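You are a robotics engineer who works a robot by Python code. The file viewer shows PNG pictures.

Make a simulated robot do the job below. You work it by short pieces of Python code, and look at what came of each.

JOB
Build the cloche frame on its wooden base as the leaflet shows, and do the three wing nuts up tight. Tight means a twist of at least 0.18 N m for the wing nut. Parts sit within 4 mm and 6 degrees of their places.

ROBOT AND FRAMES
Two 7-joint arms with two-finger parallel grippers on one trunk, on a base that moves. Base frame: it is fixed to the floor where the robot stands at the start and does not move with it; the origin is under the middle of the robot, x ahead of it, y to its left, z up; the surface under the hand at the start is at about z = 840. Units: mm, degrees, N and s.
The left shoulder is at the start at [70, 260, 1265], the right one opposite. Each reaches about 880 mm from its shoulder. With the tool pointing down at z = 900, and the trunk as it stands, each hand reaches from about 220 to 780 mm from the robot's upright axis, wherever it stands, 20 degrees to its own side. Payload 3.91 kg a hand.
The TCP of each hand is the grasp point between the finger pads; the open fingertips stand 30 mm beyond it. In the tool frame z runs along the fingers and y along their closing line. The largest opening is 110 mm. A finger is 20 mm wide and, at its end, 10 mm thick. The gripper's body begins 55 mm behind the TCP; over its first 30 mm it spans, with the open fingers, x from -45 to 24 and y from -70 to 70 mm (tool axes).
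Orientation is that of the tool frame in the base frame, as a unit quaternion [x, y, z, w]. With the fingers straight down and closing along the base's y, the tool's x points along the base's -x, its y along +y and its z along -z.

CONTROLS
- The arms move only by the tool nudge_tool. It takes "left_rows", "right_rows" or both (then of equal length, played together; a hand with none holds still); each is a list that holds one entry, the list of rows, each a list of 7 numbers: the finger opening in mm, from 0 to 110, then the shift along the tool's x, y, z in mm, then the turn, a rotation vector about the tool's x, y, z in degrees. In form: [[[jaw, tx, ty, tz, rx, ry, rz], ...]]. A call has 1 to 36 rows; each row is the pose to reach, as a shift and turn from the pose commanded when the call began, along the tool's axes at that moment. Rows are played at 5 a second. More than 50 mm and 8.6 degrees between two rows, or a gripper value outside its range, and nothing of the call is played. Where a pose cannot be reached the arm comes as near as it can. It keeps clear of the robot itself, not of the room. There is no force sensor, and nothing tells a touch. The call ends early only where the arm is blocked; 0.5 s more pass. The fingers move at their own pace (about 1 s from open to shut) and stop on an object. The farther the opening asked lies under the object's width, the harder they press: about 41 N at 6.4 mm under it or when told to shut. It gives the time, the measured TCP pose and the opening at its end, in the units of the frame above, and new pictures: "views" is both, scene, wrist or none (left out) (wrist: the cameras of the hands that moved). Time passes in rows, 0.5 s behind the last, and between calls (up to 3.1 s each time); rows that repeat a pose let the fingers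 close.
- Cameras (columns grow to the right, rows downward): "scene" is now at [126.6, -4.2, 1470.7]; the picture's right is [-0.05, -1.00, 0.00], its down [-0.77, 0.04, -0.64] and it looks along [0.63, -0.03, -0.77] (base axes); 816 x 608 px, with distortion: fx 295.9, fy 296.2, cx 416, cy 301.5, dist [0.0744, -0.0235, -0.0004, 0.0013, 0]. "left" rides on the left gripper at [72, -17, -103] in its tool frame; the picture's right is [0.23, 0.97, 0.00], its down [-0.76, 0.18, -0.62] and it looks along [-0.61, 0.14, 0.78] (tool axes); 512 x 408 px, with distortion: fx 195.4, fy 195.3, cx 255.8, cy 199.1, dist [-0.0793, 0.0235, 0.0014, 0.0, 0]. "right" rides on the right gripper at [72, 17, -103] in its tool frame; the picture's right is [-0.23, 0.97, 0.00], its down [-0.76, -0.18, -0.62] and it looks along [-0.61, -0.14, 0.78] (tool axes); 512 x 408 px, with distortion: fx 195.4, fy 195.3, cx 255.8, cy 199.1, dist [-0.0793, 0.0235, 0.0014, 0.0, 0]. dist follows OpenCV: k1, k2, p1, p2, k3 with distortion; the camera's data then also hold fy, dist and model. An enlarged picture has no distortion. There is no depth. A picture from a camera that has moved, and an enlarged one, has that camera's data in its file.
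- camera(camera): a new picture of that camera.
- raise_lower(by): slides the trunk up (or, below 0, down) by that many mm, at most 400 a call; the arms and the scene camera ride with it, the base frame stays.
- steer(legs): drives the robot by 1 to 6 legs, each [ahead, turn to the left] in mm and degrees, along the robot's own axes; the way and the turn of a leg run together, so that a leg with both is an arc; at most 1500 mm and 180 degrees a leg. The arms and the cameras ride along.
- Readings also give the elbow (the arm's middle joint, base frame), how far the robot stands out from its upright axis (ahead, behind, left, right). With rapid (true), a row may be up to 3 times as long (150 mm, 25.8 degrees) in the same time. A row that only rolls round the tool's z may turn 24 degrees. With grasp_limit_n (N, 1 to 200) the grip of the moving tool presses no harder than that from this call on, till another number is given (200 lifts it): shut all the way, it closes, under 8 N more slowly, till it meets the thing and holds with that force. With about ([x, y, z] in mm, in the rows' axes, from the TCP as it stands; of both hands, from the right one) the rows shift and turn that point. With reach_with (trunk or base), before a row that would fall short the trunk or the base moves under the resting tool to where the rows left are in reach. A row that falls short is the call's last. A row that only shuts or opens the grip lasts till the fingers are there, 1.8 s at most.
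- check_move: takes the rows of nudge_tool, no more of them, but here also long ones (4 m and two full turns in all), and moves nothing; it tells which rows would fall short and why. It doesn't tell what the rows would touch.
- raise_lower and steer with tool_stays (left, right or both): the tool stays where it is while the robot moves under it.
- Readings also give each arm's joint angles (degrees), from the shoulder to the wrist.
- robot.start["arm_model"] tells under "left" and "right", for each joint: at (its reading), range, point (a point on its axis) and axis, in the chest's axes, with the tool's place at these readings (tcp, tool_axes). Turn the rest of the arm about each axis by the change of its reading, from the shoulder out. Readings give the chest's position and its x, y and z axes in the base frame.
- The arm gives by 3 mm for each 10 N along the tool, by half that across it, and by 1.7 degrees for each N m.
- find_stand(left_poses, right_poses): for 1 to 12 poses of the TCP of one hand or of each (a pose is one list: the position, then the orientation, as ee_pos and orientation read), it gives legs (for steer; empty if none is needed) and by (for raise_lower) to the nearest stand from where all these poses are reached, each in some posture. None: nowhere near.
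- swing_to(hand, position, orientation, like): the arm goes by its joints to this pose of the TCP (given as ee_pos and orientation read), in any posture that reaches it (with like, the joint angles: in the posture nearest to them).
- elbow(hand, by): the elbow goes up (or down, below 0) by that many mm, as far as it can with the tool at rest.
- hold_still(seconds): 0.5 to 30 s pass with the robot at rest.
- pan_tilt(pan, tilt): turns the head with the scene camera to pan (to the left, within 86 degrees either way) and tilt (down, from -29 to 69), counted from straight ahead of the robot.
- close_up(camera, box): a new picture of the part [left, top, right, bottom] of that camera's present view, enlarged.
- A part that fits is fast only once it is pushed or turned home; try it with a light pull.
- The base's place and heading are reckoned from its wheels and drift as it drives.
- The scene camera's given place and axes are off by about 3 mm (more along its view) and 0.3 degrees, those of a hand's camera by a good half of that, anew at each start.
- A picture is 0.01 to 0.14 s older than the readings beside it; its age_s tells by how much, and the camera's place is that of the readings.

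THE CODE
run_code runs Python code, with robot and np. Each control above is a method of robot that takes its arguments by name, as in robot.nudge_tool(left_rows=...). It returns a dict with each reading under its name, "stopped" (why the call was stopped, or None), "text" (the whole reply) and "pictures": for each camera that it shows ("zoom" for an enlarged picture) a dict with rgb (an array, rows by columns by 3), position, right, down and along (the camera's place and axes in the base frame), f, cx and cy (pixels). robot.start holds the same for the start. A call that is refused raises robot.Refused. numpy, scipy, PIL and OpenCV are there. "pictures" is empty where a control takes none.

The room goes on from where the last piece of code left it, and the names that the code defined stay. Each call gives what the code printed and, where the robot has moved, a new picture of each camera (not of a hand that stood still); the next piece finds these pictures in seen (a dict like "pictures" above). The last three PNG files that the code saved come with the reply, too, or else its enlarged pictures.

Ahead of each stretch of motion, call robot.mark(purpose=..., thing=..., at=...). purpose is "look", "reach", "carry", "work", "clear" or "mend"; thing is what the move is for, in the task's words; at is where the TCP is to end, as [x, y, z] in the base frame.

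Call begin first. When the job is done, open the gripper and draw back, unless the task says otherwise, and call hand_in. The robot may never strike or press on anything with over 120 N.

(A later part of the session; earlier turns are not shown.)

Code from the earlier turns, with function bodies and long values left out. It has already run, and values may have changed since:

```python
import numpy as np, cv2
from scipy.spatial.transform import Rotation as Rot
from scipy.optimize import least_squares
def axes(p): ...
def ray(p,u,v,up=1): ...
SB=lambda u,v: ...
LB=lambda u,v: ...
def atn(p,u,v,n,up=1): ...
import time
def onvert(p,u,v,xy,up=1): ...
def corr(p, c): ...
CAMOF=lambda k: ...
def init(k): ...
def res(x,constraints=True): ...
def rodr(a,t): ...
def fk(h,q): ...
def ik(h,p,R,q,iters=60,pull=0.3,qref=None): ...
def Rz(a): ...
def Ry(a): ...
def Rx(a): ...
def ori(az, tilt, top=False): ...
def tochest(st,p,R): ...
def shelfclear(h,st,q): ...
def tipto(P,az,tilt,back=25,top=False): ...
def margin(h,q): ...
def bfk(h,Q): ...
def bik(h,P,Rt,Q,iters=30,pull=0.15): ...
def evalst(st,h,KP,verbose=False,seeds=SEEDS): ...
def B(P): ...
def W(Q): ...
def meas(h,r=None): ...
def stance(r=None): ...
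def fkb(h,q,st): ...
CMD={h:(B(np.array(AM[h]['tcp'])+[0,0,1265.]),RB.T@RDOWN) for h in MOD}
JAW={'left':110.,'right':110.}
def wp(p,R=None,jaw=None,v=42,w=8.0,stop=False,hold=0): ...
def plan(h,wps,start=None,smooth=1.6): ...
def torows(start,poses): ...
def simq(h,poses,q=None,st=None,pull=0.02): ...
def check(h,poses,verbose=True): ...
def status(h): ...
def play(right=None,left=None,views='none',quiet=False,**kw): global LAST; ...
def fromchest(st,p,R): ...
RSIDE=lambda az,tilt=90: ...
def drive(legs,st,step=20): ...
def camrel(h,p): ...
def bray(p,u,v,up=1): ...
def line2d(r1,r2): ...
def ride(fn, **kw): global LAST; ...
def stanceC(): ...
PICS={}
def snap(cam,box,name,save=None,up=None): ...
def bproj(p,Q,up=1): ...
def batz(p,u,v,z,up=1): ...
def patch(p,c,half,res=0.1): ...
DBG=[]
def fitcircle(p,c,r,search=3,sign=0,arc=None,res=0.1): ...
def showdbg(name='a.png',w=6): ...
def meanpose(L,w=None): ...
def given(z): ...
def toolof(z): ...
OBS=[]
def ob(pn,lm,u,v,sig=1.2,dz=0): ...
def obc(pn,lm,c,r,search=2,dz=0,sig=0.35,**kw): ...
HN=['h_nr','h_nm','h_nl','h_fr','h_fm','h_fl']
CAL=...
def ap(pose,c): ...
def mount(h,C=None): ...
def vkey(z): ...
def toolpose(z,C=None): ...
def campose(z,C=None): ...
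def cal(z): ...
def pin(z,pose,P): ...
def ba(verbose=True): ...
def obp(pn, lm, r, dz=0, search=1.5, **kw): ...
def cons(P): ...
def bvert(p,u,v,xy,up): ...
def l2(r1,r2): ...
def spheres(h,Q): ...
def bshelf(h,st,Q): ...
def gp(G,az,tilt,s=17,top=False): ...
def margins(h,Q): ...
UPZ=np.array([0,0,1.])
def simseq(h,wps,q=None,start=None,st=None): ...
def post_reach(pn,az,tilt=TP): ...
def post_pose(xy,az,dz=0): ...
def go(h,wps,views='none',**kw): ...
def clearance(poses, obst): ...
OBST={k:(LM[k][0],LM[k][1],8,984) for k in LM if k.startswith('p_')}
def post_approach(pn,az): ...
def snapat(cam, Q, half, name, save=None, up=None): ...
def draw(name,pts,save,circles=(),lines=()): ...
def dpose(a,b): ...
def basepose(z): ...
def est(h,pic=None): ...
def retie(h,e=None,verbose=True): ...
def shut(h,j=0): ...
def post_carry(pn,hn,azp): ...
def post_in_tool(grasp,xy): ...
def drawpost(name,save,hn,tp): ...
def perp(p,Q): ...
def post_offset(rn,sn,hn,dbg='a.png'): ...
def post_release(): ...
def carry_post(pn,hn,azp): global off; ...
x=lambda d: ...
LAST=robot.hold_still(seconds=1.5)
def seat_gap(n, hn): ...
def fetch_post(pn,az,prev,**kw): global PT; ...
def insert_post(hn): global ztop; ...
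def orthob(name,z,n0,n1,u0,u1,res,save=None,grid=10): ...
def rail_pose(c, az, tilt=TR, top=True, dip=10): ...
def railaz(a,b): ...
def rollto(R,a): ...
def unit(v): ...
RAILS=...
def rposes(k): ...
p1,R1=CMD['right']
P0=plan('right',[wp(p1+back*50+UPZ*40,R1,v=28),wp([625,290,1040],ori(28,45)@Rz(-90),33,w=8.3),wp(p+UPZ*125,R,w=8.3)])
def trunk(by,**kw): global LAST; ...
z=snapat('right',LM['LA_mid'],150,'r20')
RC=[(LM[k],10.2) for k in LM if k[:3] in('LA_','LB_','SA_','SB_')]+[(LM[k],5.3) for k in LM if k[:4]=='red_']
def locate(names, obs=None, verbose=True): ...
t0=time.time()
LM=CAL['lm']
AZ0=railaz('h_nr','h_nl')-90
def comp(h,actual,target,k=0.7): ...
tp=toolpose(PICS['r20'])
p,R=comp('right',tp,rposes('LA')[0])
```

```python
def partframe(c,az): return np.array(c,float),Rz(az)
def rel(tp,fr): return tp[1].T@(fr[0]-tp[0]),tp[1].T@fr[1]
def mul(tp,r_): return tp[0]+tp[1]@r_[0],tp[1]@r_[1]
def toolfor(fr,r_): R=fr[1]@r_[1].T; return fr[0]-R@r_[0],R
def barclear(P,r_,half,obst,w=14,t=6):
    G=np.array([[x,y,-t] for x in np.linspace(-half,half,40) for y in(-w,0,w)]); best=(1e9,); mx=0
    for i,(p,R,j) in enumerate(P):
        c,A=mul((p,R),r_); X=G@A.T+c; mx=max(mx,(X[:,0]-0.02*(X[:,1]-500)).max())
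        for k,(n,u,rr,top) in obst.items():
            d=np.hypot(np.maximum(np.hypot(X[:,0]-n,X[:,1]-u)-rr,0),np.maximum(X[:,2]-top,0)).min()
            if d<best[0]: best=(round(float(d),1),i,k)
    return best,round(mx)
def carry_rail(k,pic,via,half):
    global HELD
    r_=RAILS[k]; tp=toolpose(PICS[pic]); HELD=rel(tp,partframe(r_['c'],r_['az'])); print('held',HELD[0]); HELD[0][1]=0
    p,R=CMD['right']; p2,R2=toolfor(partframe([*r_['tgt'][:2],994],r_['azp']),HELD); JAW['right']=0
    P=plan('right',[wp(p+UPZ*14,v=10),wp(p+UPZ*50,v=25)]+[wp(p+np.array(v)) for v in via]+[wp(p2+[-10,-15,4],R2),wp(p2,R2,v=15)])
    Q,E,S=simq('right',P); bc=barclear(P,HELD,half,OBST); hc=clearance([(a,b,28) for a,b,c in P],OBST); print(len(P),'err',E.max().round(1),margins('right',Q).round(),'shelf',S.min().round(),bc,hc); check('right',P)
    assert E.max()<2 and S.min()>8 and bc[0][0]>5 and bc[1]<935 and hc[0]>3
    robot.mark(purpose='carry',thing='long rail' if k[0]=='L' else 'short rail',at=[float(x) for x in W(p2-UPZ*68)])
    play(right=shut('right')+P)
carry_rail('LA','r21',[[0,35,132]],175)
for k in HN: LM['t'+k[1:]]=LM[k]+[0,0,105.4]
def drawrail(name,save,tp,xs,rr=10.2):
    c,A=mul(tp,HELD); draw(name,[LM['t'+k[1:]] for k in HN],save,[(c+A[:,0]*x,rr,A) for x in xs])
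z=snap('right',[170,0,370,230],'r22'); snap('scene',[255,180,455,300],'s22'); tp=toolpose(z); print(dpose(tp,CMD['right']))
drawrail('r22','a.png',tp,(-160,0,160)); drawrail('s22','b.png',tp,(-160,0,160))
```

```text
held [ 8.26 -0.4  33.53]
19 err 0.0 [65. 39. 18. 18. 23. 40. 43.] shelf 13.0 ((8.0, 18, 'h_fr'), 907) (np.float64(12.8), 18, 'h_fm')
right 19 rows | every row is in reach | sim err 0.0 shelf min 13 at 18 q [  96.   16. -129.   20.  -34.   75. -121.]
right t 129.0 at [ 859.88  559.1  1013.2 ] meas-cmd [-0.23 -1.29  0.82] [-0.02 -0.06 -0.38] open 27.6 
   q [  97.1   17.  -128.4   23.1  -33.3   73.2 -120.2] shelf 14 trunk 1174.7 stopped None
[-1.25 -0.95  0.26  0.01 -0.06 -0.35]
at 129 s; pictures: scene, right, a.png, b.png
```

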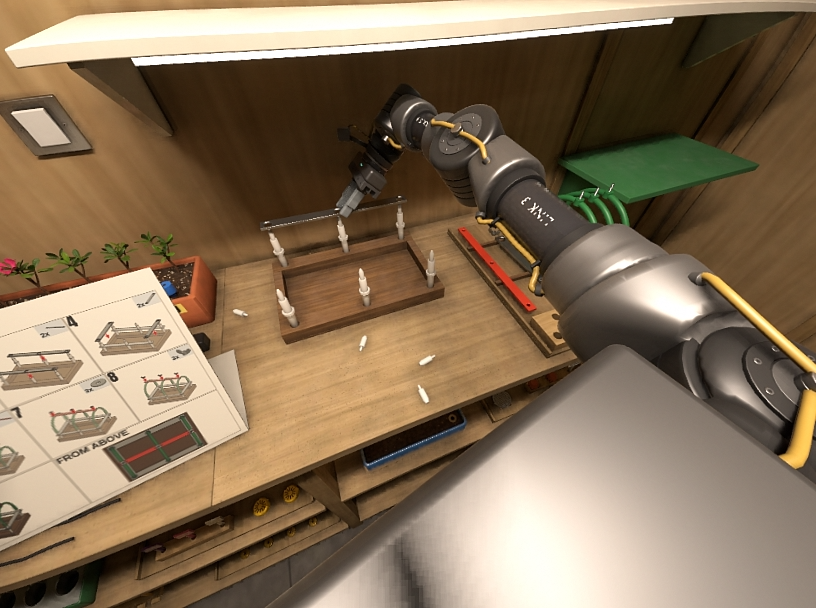

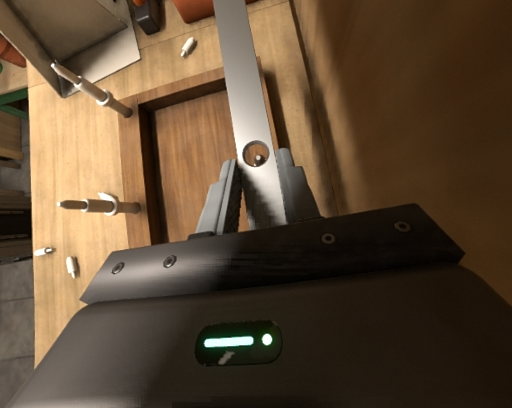

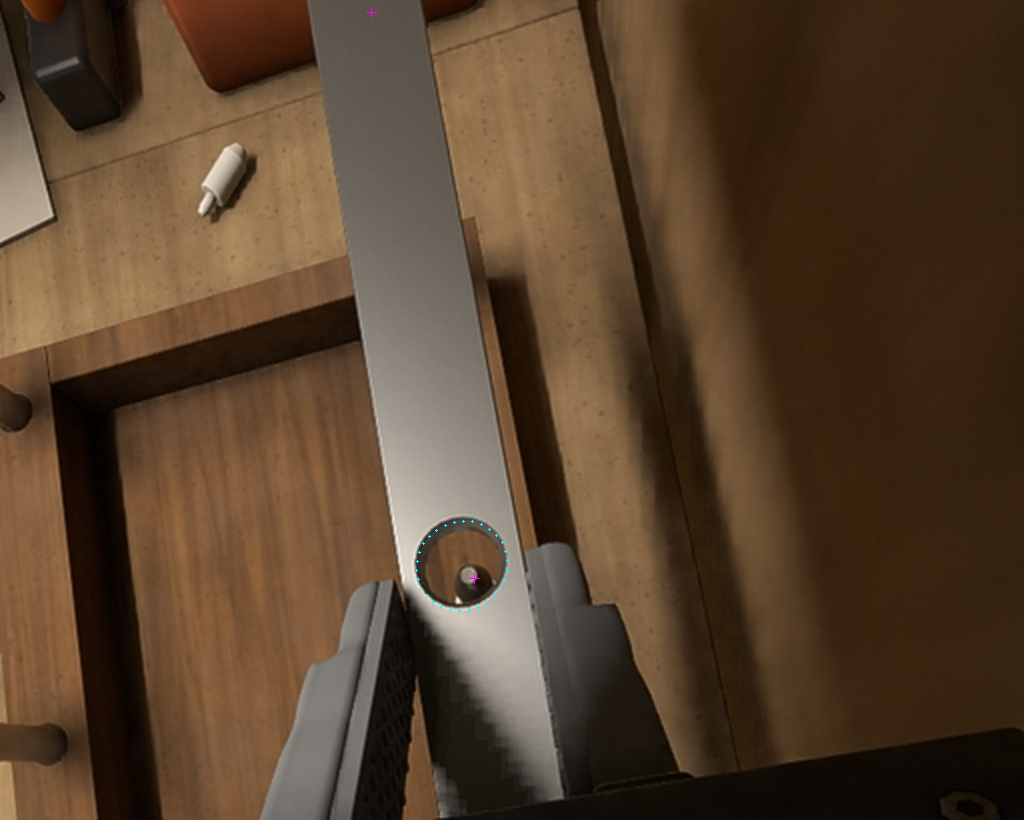

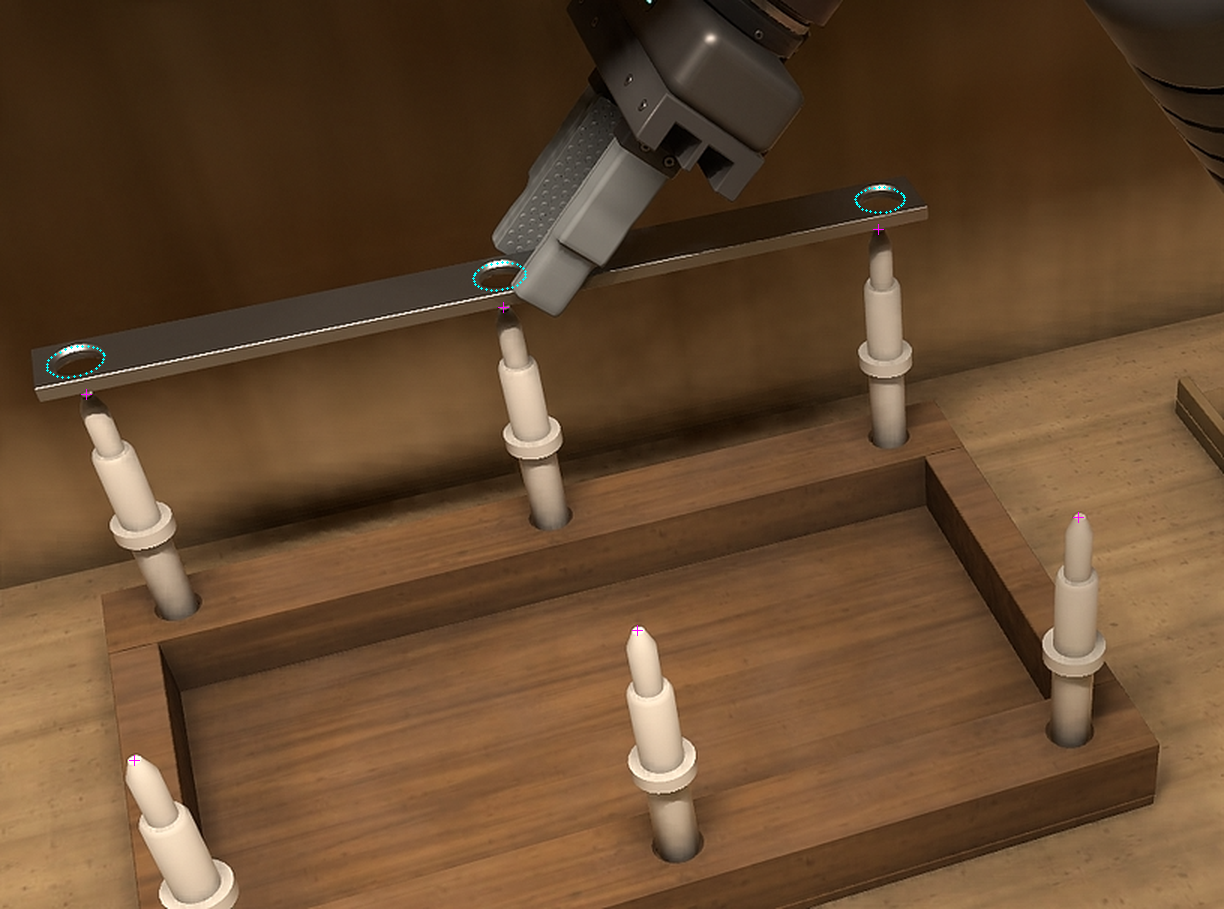

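```python
TOBS=[]
def tob(pn,lm,u,v,sig=1.0): z=PICS[pn]; TOBS.append((pn,lm,(u+.5)/z['up']-.5,(v+.5)/z['up']-.5,sig/z['up'],0))
tob('r22','t_fm',469,576); locate('r22',TOBS); tp=toolpose(PICS['r22']); retie('right',tp)
def lower_rail(k,tp,z,v=8):
    r_=RAILS[k]; t=toolfor(partframe([*r_['tgt'][:2],z],r_['azp']),HELD); p,R=comp('right',tp,t,0.85); return p,R
p,R=lower_rail('LA',tp,948)
robot.mark(purpose='carry',thing='long rail',at=[float(x) for x in W(p-UPZ*22)])
go('right',[wp(p+UPZ*38,R,v=6),wp(p+UPZ*14,v=10),wp(p,v=5)])
z=snap('right',[170,0,370,230],'r23'); snap('scene',[255,180,455,300],'s23'); tp=toolpose(z); print(dpose(tp,CMD['right'])); drawrail('s23','b.png',tp,(-160,0,160))
```

```text
locate ['r22'] [-0.72  0.94 -0.2  -0.01 -0.01 -0.  ] res [0.3 0.2]
retie [-0.01 -0.07 -0.01 -0.01 -0.   -0.03] residual now [-0.4  -1.45 -0.09  0.01 -0.06 -0.33]
right t 130.8 at [860.96 559.63 964.9 ] meas-cmd [ 0.51 -1.99 -1.55] [ 0.06 -0.05 -0.12] open 27.6 
   q [  91.7   15.9 -129.1   19.5  -27.    73.4 -118. ] shelf 12 trunk 1174.7 stopped None
[-0.47 -1.93 -1.28 -0.03 -0.07 -0.13]
at 131 s; pictures: scene, right, b.png
```

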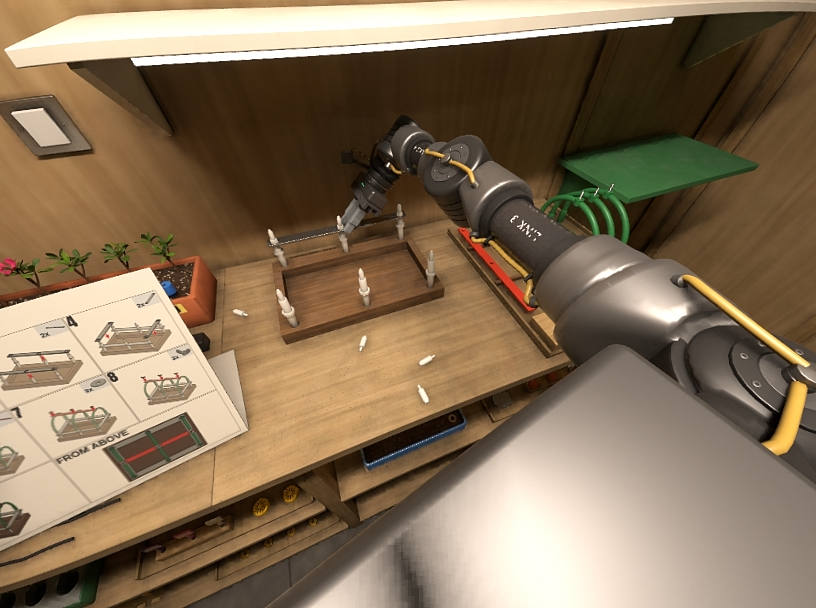

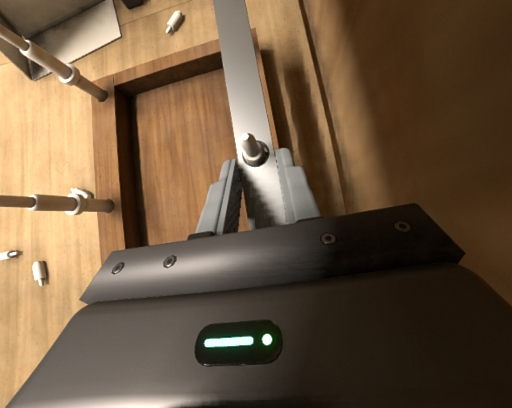

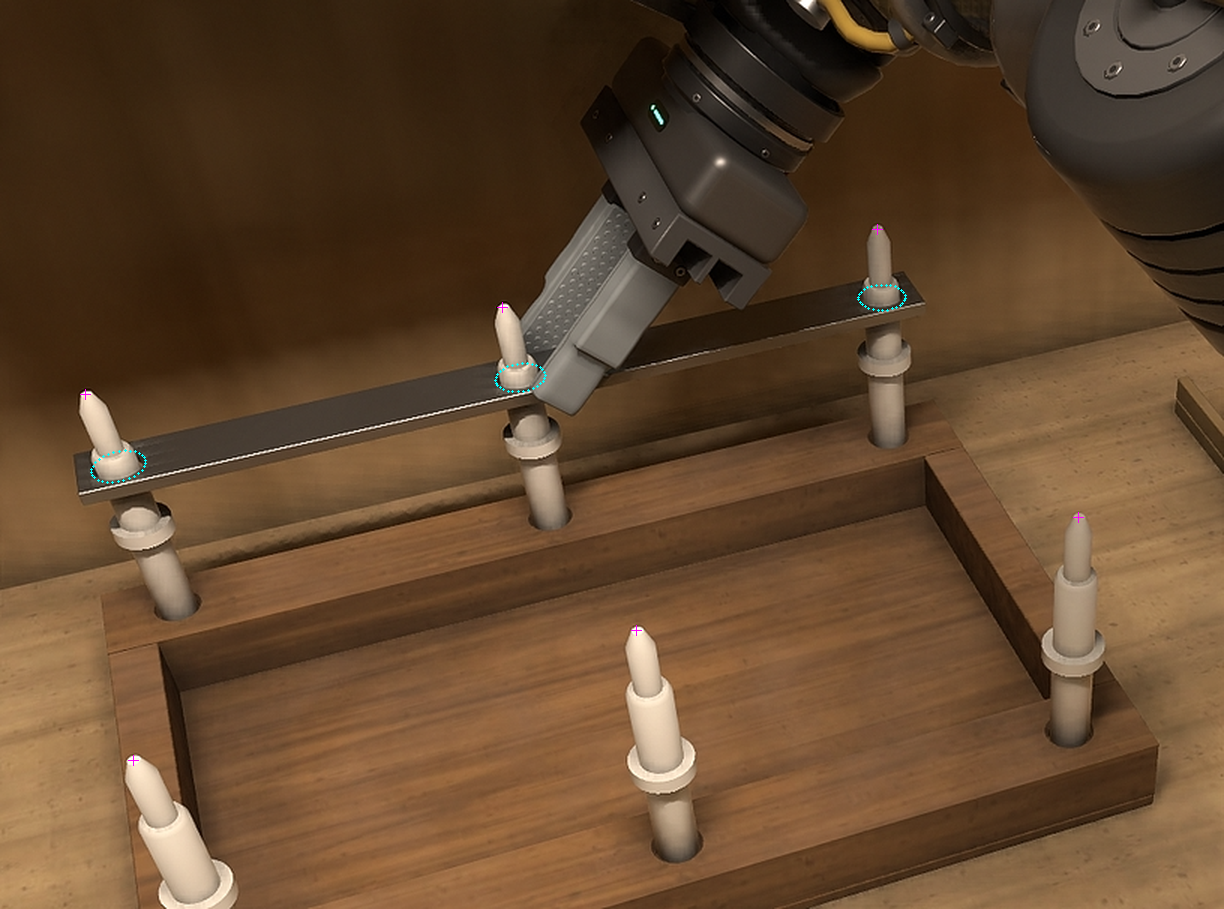

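```python
def setdown_and_fetch(dz,k,vias,back=30,jaw=34):
    p1,R1=CMD['right']; p1=p1-UPZ*dz
    P1=plan('right',[wp(p1,v=7)])+[(p1,R1,40)]; JAW['right']=40
    p,R=rposes(k)[0]; b=-Rz(RAILS[k]['az'])[:,0]
    P=plan('right',[wp(p1-R1[:,2]*25+UPZ*20,v=25),wp(p1-R1[:,2]*45+UPZ*60)]+[wp(p+np.array(v),R,jaw) for v in vias]+[wp(p+UPZ*30+b*back,R,v=25)],start=(p1,R1))
    Q,E,S=simq('right',P1+P); c=clearance(P,OBST); print(len(P1),len(P),'err',E.max().round(1),margins('right',Q).round(),'shelf',S.min().round(),c,clearance(plan('right',[wp(p)],start=P[-1][:2]),OBST)); cm=check('right',P1+P)
    assert E.max()<2 and S.min()>8 and c[0]>5 and 'every' in cm['text']
    robot.mark(purpose='reach',thing='long rail' if k[0]=='L' else 'short rail',at=[float(x) for x in W(p)])
    play(right=P1+P)
setdown_and_fetch(20,'LB',[[-10,150,140],[-55,25,70]])
z=snap('right',[170,0,400,200],'r24'); print(dpose(toolpose(z),CMD['right'])); RC=[(LM[k],10.2) for k in LM if k[:3] in('LB_','SA_','SB_')]; draw('r24',[],'a.png',RC)
snap('scene',[255,180,455,350],'s24','b.png')
```

```text
6 22 err 0.0 [56. 34. 16. 14.  7. 41. 52.] shelf 7.0 (np.float64(8.9), 21, 'hoop0_-100') (np.float64(2.1), 1, 'hoop0_-85')
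right 28 rows | every row is in reach | sim err 0.0 shelf min 7 at 10 q [ 111.  111. -111.  106.  -52.  -10.  -89.]
Traceback (most recent call last):
  File "code64", line 11, in <module>
    setdown_and_fetch(20,'LB',[[-10,150,140],[-55,25,70]])
    ~~~~~~~~~~~~~~~~~^^^^^^^^^^^^^^^^^^^^^^^^^^^^^^^^^^^^^
  File "code64", line 8, in setdown_and_fetch
    assert E.max()<2 and S.min()>8 and c[0]>5 and 'every' in cm['text']
           ^^^^^^^^^^^^^^^^^^^^^^^^^^^^^^^^^^^^^^^^^^^^^^^^^^^^^^^^^^^^
AssertionError
at 131 s; pictures: scene
```

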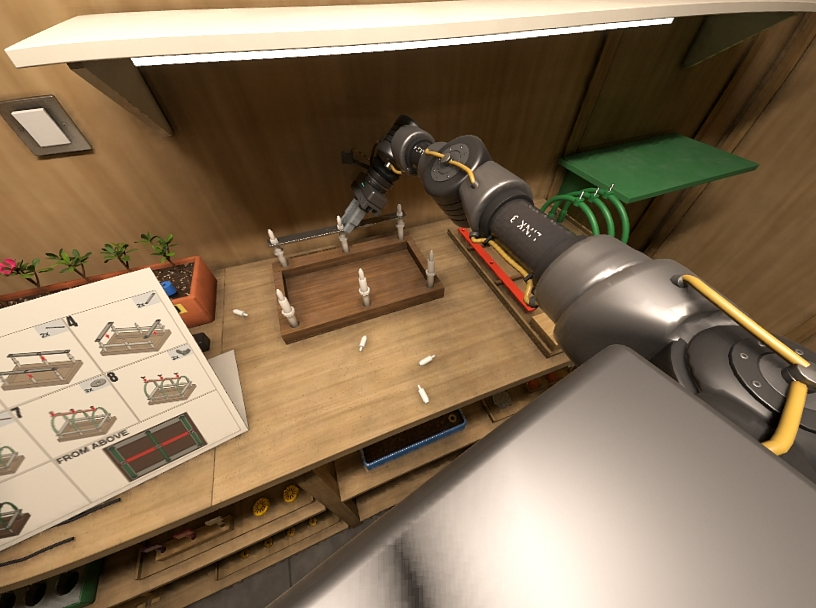

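```python
full=seen['right'] if 'right' in seen else robot.camera(camera='right')['pictures']['right']
mp,mR=mount('right')
def toolray(p,u,v,up=1):
    o,d=ray(p,u,v,up); return mp,mR@(axes(p).T@d)
for uv in[(112,251),(418,204),(80,301),(468,259)]:
    o,d=toolray(full,*uv); print(uv,o+d*(-55-o[2])/d[2],o+d*(24-o[0])/d[0])
s6=cal('s6_rails')
def onplane(p,u,v,P0,nrm,up):
    o,d=bray(p,u,v,up); return o+d*((np.array(P0)-o)@nrm)/(d@nrm)
r2=cal('r_tray2'); shp=cal('s_hoops')
HF={}
for nm,a,b in [('h1n',(957,521),(376,725)),('h2n',(1053,490),(521,763)),('h3n',(1140,461),(670,803))]: print(nm,batz(s6,*a,849,1.5),batz(shp,*b,849,1.5))
print('far feet',[batz(s6,*a,849,1.5) for a in[(634,205),(717,181),(800,159)]])
print('h1 outer',[onplane(s6,u,v,LM['h1_boss'],np.array([.025,1,0]),1.5) for u,v in[(1043,330),(1020,200),(960,110)]])
```

```text
(112, 251) [ 23.31 -54.81 -55.  ] [ 24.   -53.79 -55.66]
(418, 204) [ 22.11  55.94 -55.  ] [ 24.    54.34 -56.75]
(80, 301) [ -12.72 -106.47  -55.  ] [ 24.   -53.14 -74.85]
(468, 259) [-16.65  87.12 -55.  ] [ 24.    53.44 -75.99]
h1n [562.31  22.13 849.  ] [561.64  21.34 849.  ]
h2n [560.71 -24.15 849.  ] [560.72 -23.72 849.  ]
h3n [559.61 -67.51 849.  ] [559.44 -68.94 849.  ]
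far feet [array([770.51,  17.09, 849.  ]), array([769.91, -27.67, 849.  ]), array([768.11, -72.47, 849.  ])]
h1 outer [array([569.39,  20.77, 940.82]), array([601.02,  19.98, 976.11]), array([639.08,  19.02, 989.03])]
at 131 s; pictures: none, as the robot has not moved
```

```python
def handpts(j):
    G=[[x,y,z] for x in(-24,0,24) for y in np.linspace(-56,56,15) for z in(-55,-65,-75,-95,-115)]+[[x,y,z] for x in(-46,-35) for y in np.linspace(-25,25,7) for z in(-55,-75,-95)]+[[x,y,z] for x in(60,75,95) for y in(0,18,36) for z in(-92,-110,-135)]
    return np.array(G+[[x,s*(j/2+y),z] for s in(-1,1) for x in(-10,0,10) for z in np.linspace(30,-55,18) for y in(0,10 if z>10 else 17)],float)
def clearance(poses,obst):
    best=(1e9,)
    for i,(p,R,j) in enumerate(poses):
        X=handpts(j)@R.T+p
        for k,(n,u,r,top) in obst.items():
            d=np.hypot(np.maximum(np.hypot(X[:,0]-n,X[:,1]-u)-r,0),np.maximum(X[:,2]-top,0)).min()
            if d<best[0]: best=(round(float(d),1),i,k)
    return best
HOOPS={1:(np.array([666.3,19.4,849]),-1.25),2:(np.array([665.3,-25.8,849]),-1.05),3:(np.array([663.9,-70.3,849]),-1.15)}
def hoopobst(tag,c,az):
    out={}
    for t in range(-105,106,5):
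        q=c+Rz(az)@[t,0,0]; out['%s_%d'%(tag,t)]=(q[0],q[1],9,c[2]+35+np.sqrt(105**2-t*t)+(27 if t==0 else 9))
    return out
for k in list(OBST):
    if k.startswith('hoop'): OBST.pop(k)
for i in HOOPS: OBST.update(hoopobst('hoop%d'%i,*HOOPS[i]))
RAILS['LB']['off']=-63
def setdown_and_fetch(dz,k,vias,back=30,jaw=34):
    p1,R1=CMD['right']; p1=p1-UPZ*dz
    P1=plan('right',[wp(p1,v=7)])+[(p1,R1,40)]; JAW['right']=40
    p,R=rposes(k)[0]; b=-Rz(RAILS[k]['az'])[:,0]
    P=plan('right',[wp(p1-R1[:,2]*25+UPZ*15,v=25),wp(p1-R1[:,2]*40+UPZ*45)]+[wp(p+np.array(v),R,jaw) for v in vias]+[wp(p+UPZ*30+b*back,R,v=25)],start=(p1,R1))
    Q,E,S=simq('right',P1+P); c=clearance(P,OBST); print(len(P1),len(P),'err',E.max().round(1),margins('right',Q).round(),'shelf',S.min().round(),c,clearance(plan('right',[wp(p)],start=P[-1][:2]),OBST)); cm=check('right',P1+P)
    assert E.max()<2 and S.min()>8 and c[0]>5 and 'every' in cm['text']
    robot.mark(purpose='reach',thing='long rail' if k[0]=='L' else 'short rail',at=[float(x) for x in W(p)])
    play(right=P1+P)
setdown_and_fetch(20,'LB',[[-10,130,125],[-50,20,65]])
z=snap('right',[170,0,400,200],'r24'); print(dpose(toolpose(z),CMD['right'])); RC=[(LM[k],10.2) for k in LM if k[:3] in('LB_','SA_','SB_')]; draw('r24',[],'a.png',RC)
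snap('scene',[255,180,455,350],'s24','b.png')
```

```text
6 21 err 0.0 [61. 34. 17. 17. 11. 42. 51.] shelf 12.0 (8.6, 20, 'hoop1_-100') (0.0, 0, 'hoop1_-105')
right 27 rows | every row is in reach | sim err 0.0 shelf min 12 at 7 q [ 107.  111. -109.  106.  -50.  -10.  -88.]
right t 136.7 at [538.52  66.9  914.1 ] meas-cmd [-1.69 -0.93 -0.37] [-0.07  0.01  0.12] open 34.3 
   q [ 105.4  111.5 -108.8  106.1  -49.1   -9.4  -88.9] shelf 259 trunk 1177.3 stopped None
[-2.65 -1.02 -0.93 -0.1   0.04  0.11]
at 137 s; pictures: scene, right, a.png, b.png
```

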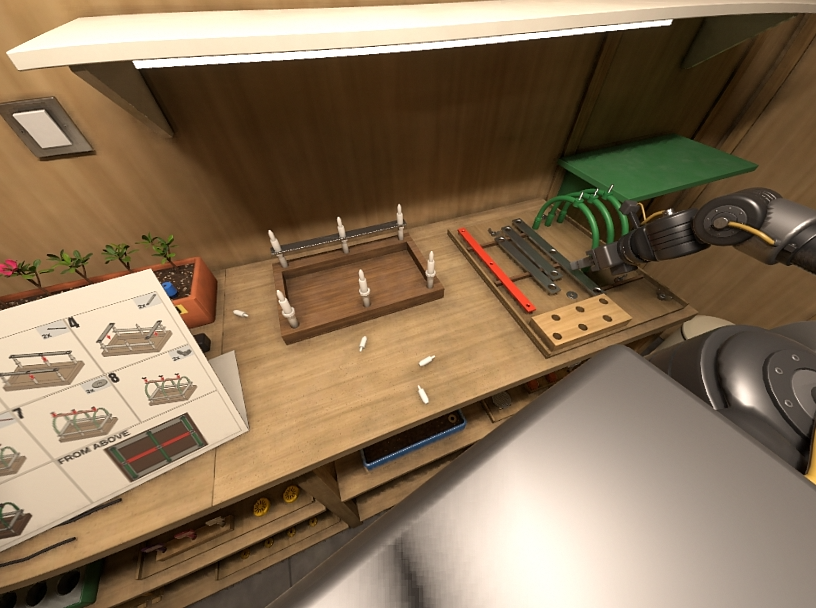

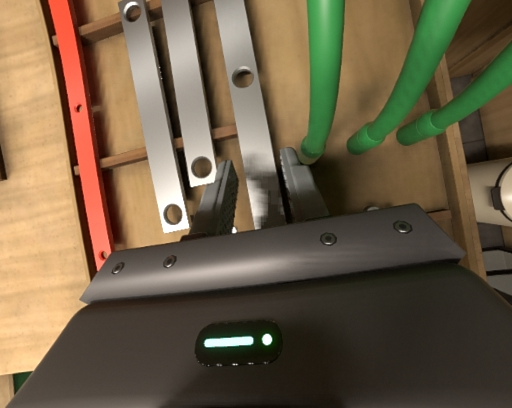

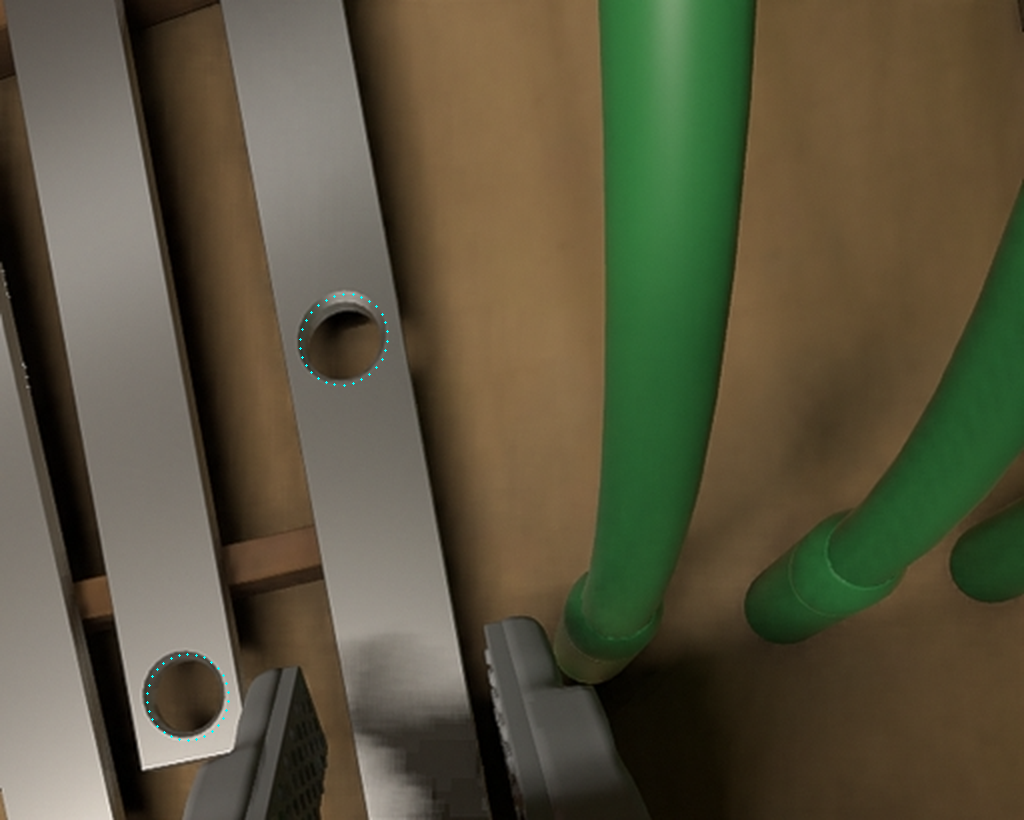

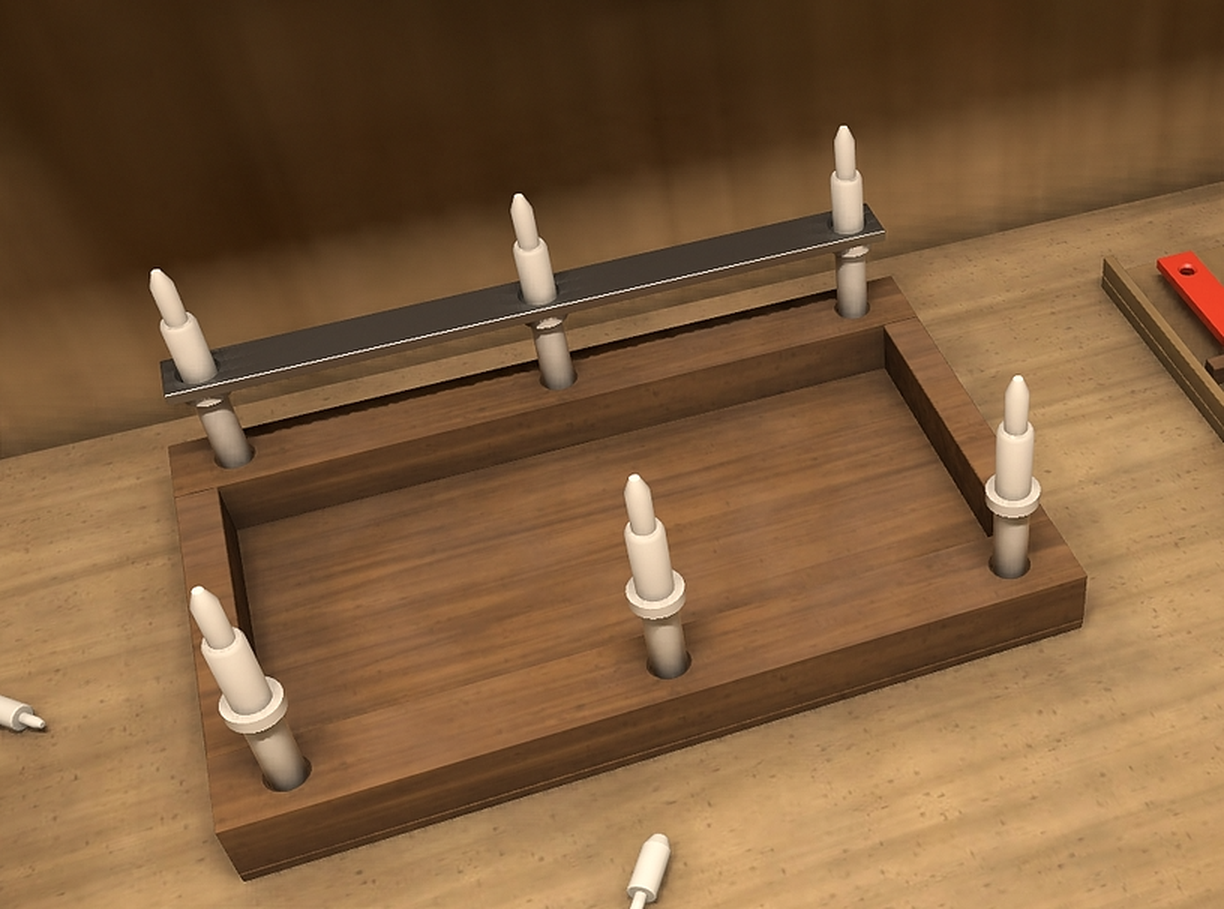

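```python
print(obp('r24','LB_mid',10.2,search=2,sig=.6),obp('r24','SB_near',10.2,search=2,sig=.6)); locate('r24'); DBG.clear()
tp=toolpose(PICS['r24']); retie('right',tp)
snap('right',[255,100,395,215],'r24b')
ft=lambda i,s:HOOPS[i][0]+Rz(HOOPS[i][1])@[105*s,0,0]
fo=[(tp[0]+tp[1]@np.array([10,17.15+y,z1]),tp[0]+tp[1]@np.array([10,17.15+y,z2])) for y,z1,z2 in[(10,30,12),(16.4,12,-20)]]
draw('r24b',[],'a.png',[(ft(i,-1)+UPZ*h_,9.5) for i in(1,2) for h_ in(0,27)],fo)
```

```text
(array([0.96, 0.42, 0.  ]), np.float64(10.27449401100278), np.float64(0.6082700946006128)) (array([0.96, 0.9 , 0.  ]), np.float64(10.196321199843414), np.float64(0.9902625094448605))
locate ['r24'] [-0.83  0.5  -0.03 -0.   -0.01 -0.03] res [-0.3 -0.1  0.8  0.3]
retie [-0.22 -0.11 -0.12  0.    0.02 -0.02] residual now [-3.   -1.42 -1.29 -0.13  0.03  0.15]
at 137 s; pictures: a.png
```

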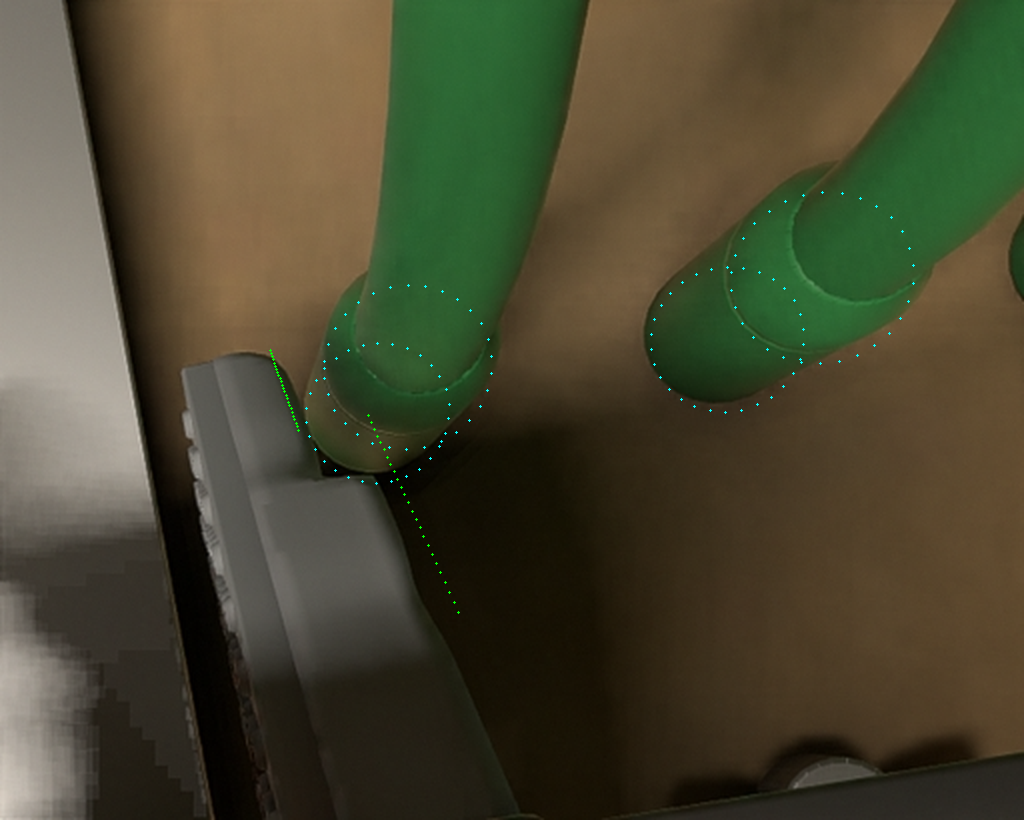

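```python
def descend_rail(k,tp,pn,lms,shift=0):
    t=rposes(k)[0]; p,R=comp('right',tp,(t[0]+[0,shift,0],t[1]),0.8)
    go('right',[wp(p+UPZ*15-Rz(RAILS[k]['az'])[:,0]*10,R,v=12),wp(p,R,v=7)])
    snap('right',[150,0,370,200],pn)
    for lm in lms: print(lm,obp(pn,lm,10.2,search=2.4,sig=.6))
    locate(pn); DBG.clear(); print(dpose(toolpose(PICS[pn]),t)); draw(pn,[],'a.png',[(LM[l],10.2) for l in lms])
descend_rail('LB',tp,'r25',['LB_mid','SB_near'],0.8)
```

```text
right t 138.3 at [572.63  67.28 885.  ] meas-cmd [ 0.04 -1.68 -0.5 ] [-0.19  0.14  0.23] open 34.3 
   q [ 104.6  105.1 -116.8  100.6  -40.1   -9.2  -88.1] shelf 268 trunk 1177.3 stopped None
LB_mid (array([-0.47, -0.46,  0.  ]), np.float64(10.216179488196644), np.float64(0.6438228178110639))
SB_near (array([ 0.84, -0.29,  0.  ]), np.float64(9.61194335294654), np.float64(0.3386199779157091))
locate ['r25'] [ 0.25 -0.08 -0.85  0.04  0.03 -0.07] res [-1.2 -1.1  1.1  1.8]
[ 1.4   0.89  0.78 -0.1   0.06  0.13]
at 138 s; pictures: scene, right, a.png
```

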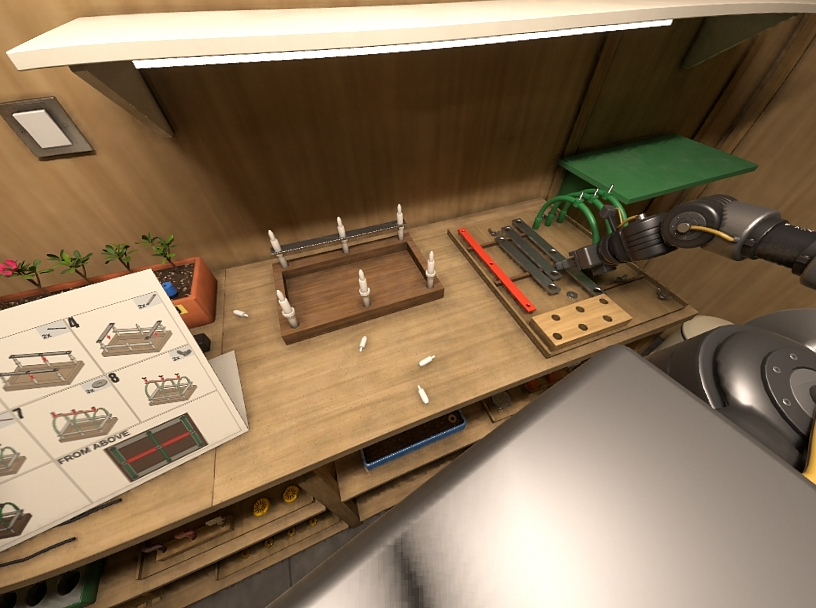

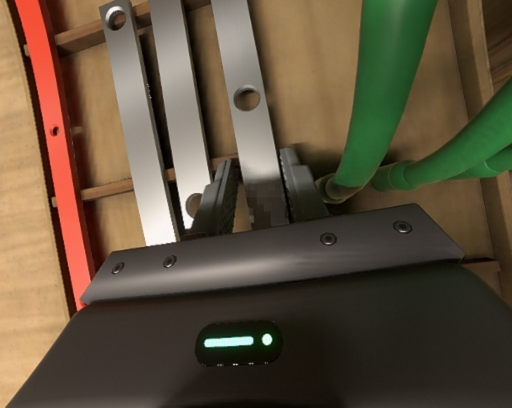

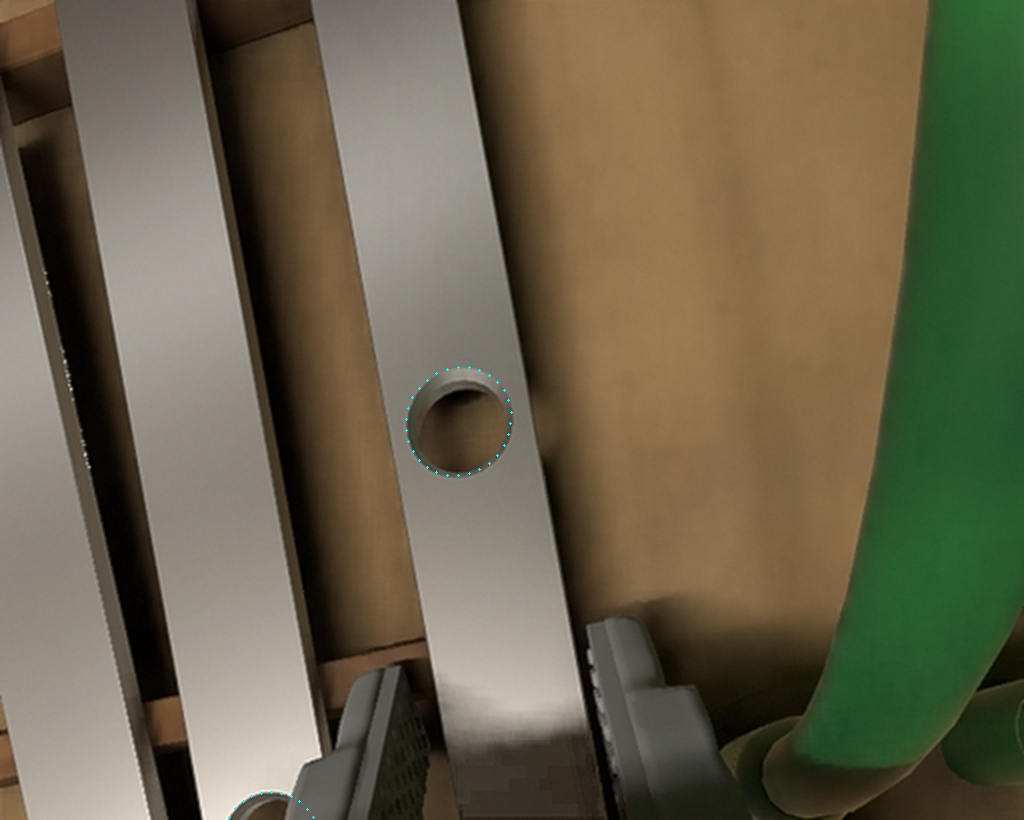

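```python
OBS[:]=[o for o in OBS if not(o[0]=='r25' and o[1]=='SB_near')]; CAL['views'].pop(vkey(PICS['r25'])); locate('r25')
def carry_rail(k,pic,via,half,hover=994):
    global HELD
    r_=RAILS[k]; tp=toolpose(PICS[pic]); HELD=rel(tp,partframe(r_['c'],r_['az'])); print('held',HELD[0]); HELD[0][1]=0
    p,R=CMD['right']; p2,R2=toolfor(partframe([*r_['tgt'][:2],hover],r_['azp']),HELD); JAW['right']=0
    P=plan('right',[wp(p+UPZ*14,v=10)]+[wp(p+np.array(v),v=25 if i==0 else 42) for i,v in enumerate(via)]+[wp(p2+[-4,-15,6],R2),wp(p2,R2,v=15)])
    Q,E,S=simq('right',P); bc=barclear(P,HELD,half,OBST); hc=clearance([(a,b,28) for a,b,c in P],OBST); print(len(P),'err',E.max().round(1),margins('right',Q).round(),'shelf',S.min().round(),bc,hc); cm=check('right',P)
    assert E.max()<2 and S.min()>8 and bc[0][0]>5 and bc[1]<935 and hc[0]>2 and 'every' in cm['text']
    robot.mark(purpose='carry',thing='long rail' if k[0]=='L' else 'short rail',at=[float(x) for x in W(p2-UPZ*68)])
    play(right=shut('right')+P)
carry_rail('LB','r25',[[-3,14,48],[0,100,138]],175,997)
z=snap('right',[170,0,370,230],'r26'); snap('scene',[250,215,470,345],'s26'); tp=toolpose(z); print(dpose(tp,CMD['right']))
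drawrail('r26','a.png',tp,(-160,0,160)); drawrail('s26','b.png',tp,(-160,0,160))
```

```text
locate ['r25'] [ 0.37 -0.4   0.03  0.01  0.01 -0.01] res [-0.2 -0.1]
held [43.65  1.29 56.78]
20 err 0.0 [63. 41. 31. 20. 11. 91. 60.] shelf 32.0 ((11.0, 19, 'h_nl'), 830) (7.4, 0, 'hoop1_-85')
right 20 rows | every row is in reach | sim err 0.0 shelf min 32 at 18 q [ 100.   55.  -95.  103.  -57.   24. -112.]
right t 143.6 at [ 650.01  525.4  1013.7 ] meas-cmd [ 0.56  1.05 -1.27] [-0.22 -0.04  0.09] open 27.4 
   q [ 101.8   54.9  -98.3  103.1  -54.7   24.3 -111.6] shelf 34 trunk 1178.7 stopped None
[-0.89  1.24 -1.52 -0.14  0.    0.08]
at 144 s; pictures: scene, right, a.png, b.png
```

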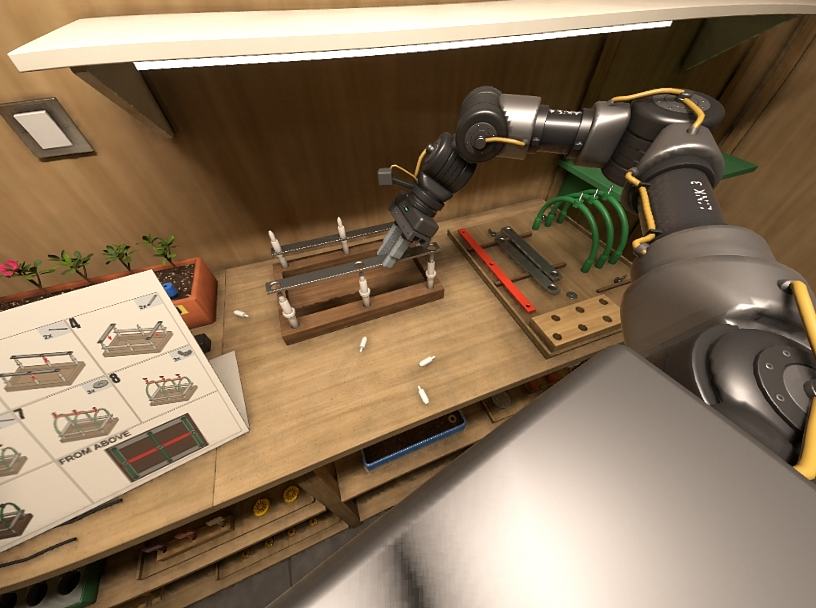

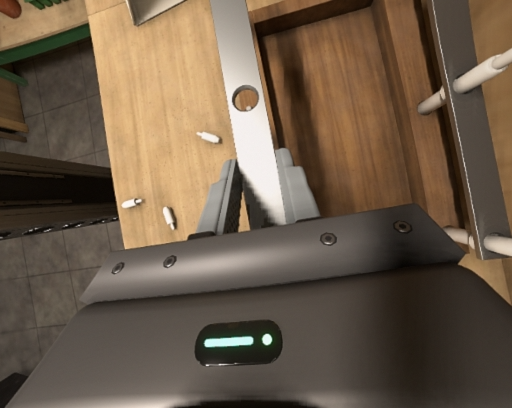

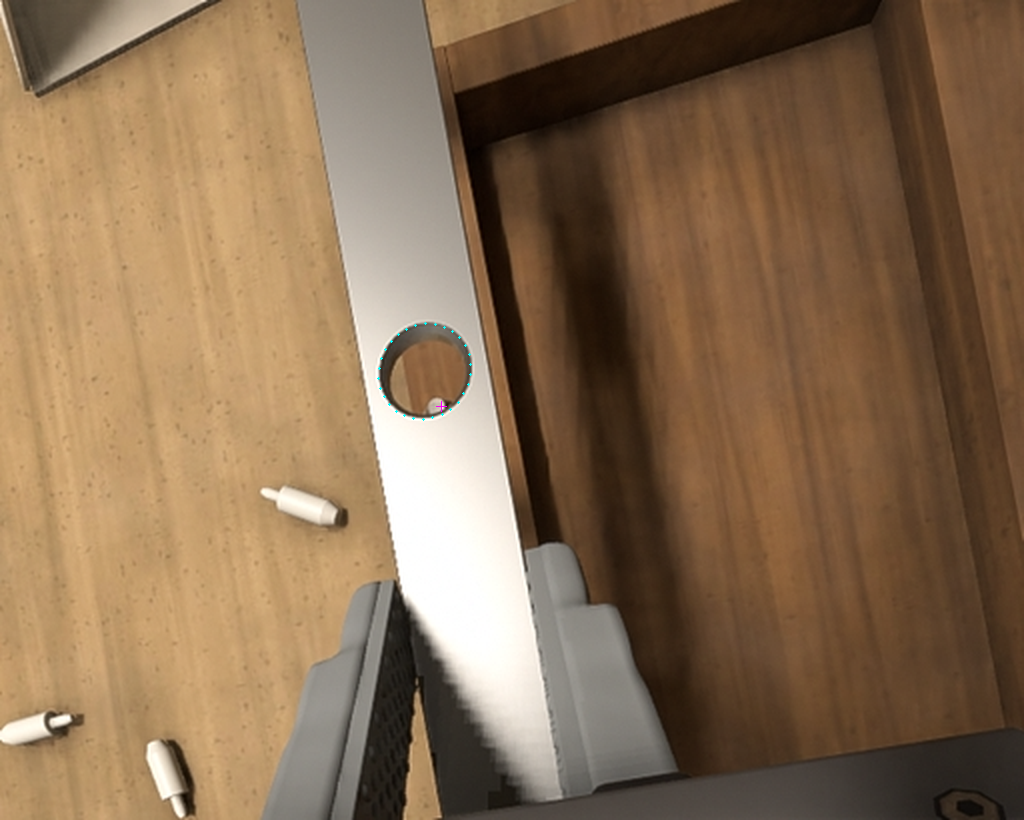

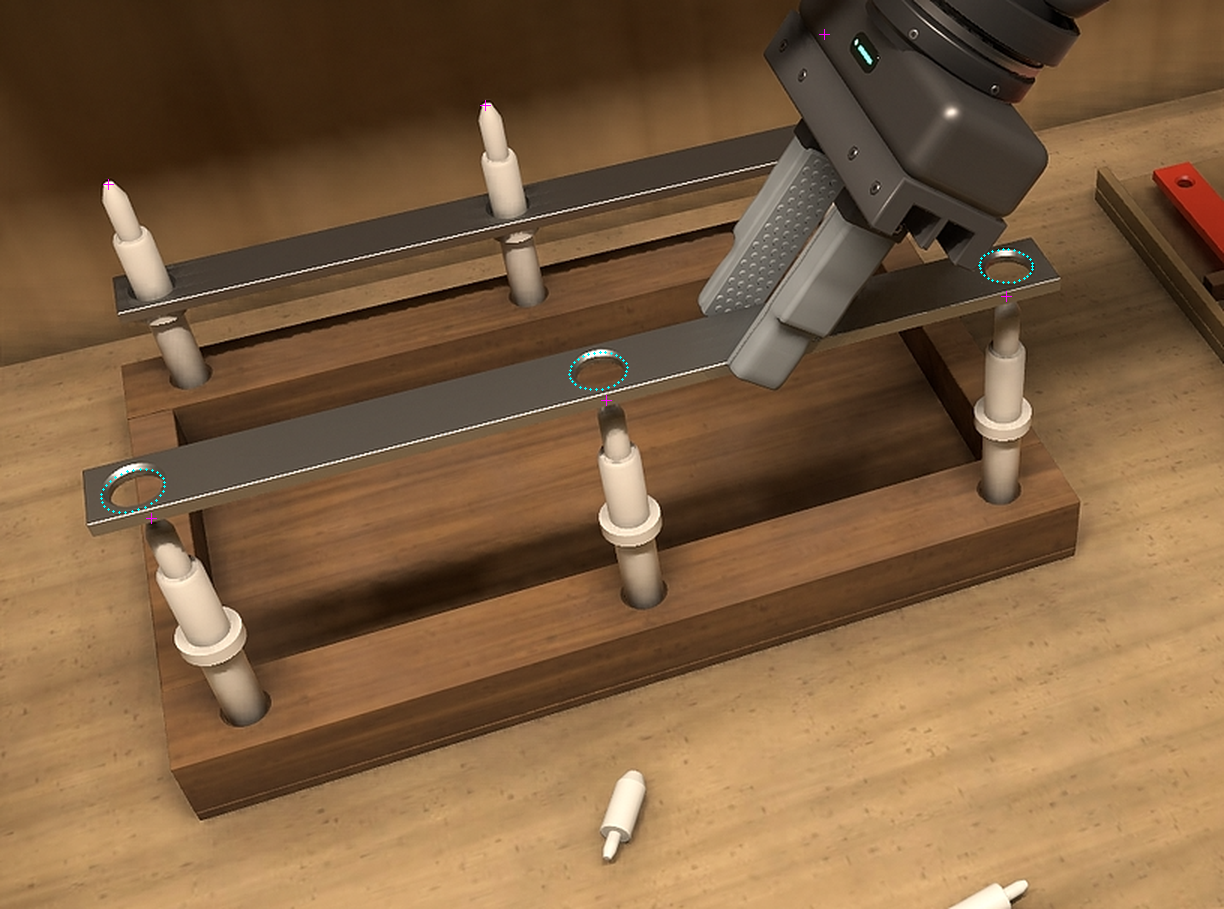

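```python
tob('r26','t_nm',436,406); locate('r26',TOBS); tp=toolpose(PICS['r26']); retie('right',tp)
for z_ in(926,930,934,940): print(z_,clearance([(*toolfor(partframe([*RAILS['LB']['tgt'][:2],z_],RAILS['LB']['azp']),HELD),28)],{'h_nr':(LM['h_nr'][0],LM['h_nr'][1],5,980)}))
p,R=lower_rail('LB',tp,948)
go('right',[wp(p+UPZ*38,R,v=6),wp(p+UPZ*14,v=10),wp(p,v=5)])
z=snap('right',[170,0,370,230],'r27'); snap('scene',[250,215,470,345],'s27'); tp=toolpose(z); print(dpose(tp,CMD['right']),mul(tp,HELD)[0]); drawrail('s27','b.png',tp,(-160,0,160))
```

```text
locate ['r26'] [-0.33  1.11 -0.01 -0.01 -0.01  0.01] res [0.3 0.1]
retie [-0.02  0.09 -0.06 -0.03  0.   -0.01] residual now [ 0.2   0.84 -1.56 -0.12 -0.01  0.07]
926 (3.3, 0, 'h_nr')
930 (3.3, 0, 'h_nr')
934 (4.4, 0, 'h_nr')
940 (9.5, 0, 'h_nr')
right t 145.6 at [649.56 522.43 968.2 ] meas-cmd [ 0.28 -1.2   0.91] [-0.05 -0.1   0.2 ] open 27.4 
   q [  96.2   55.2  -99.4  102.4  -50.9   21.1 -114.9] shelf 74 trunk 1178.7 stopped None
[-0.59 -1.09  0.01 -0.02 -0.13  0.18] [649.89 591.88 949.45]
at 146 s; pictures: scene, right, b.png
```

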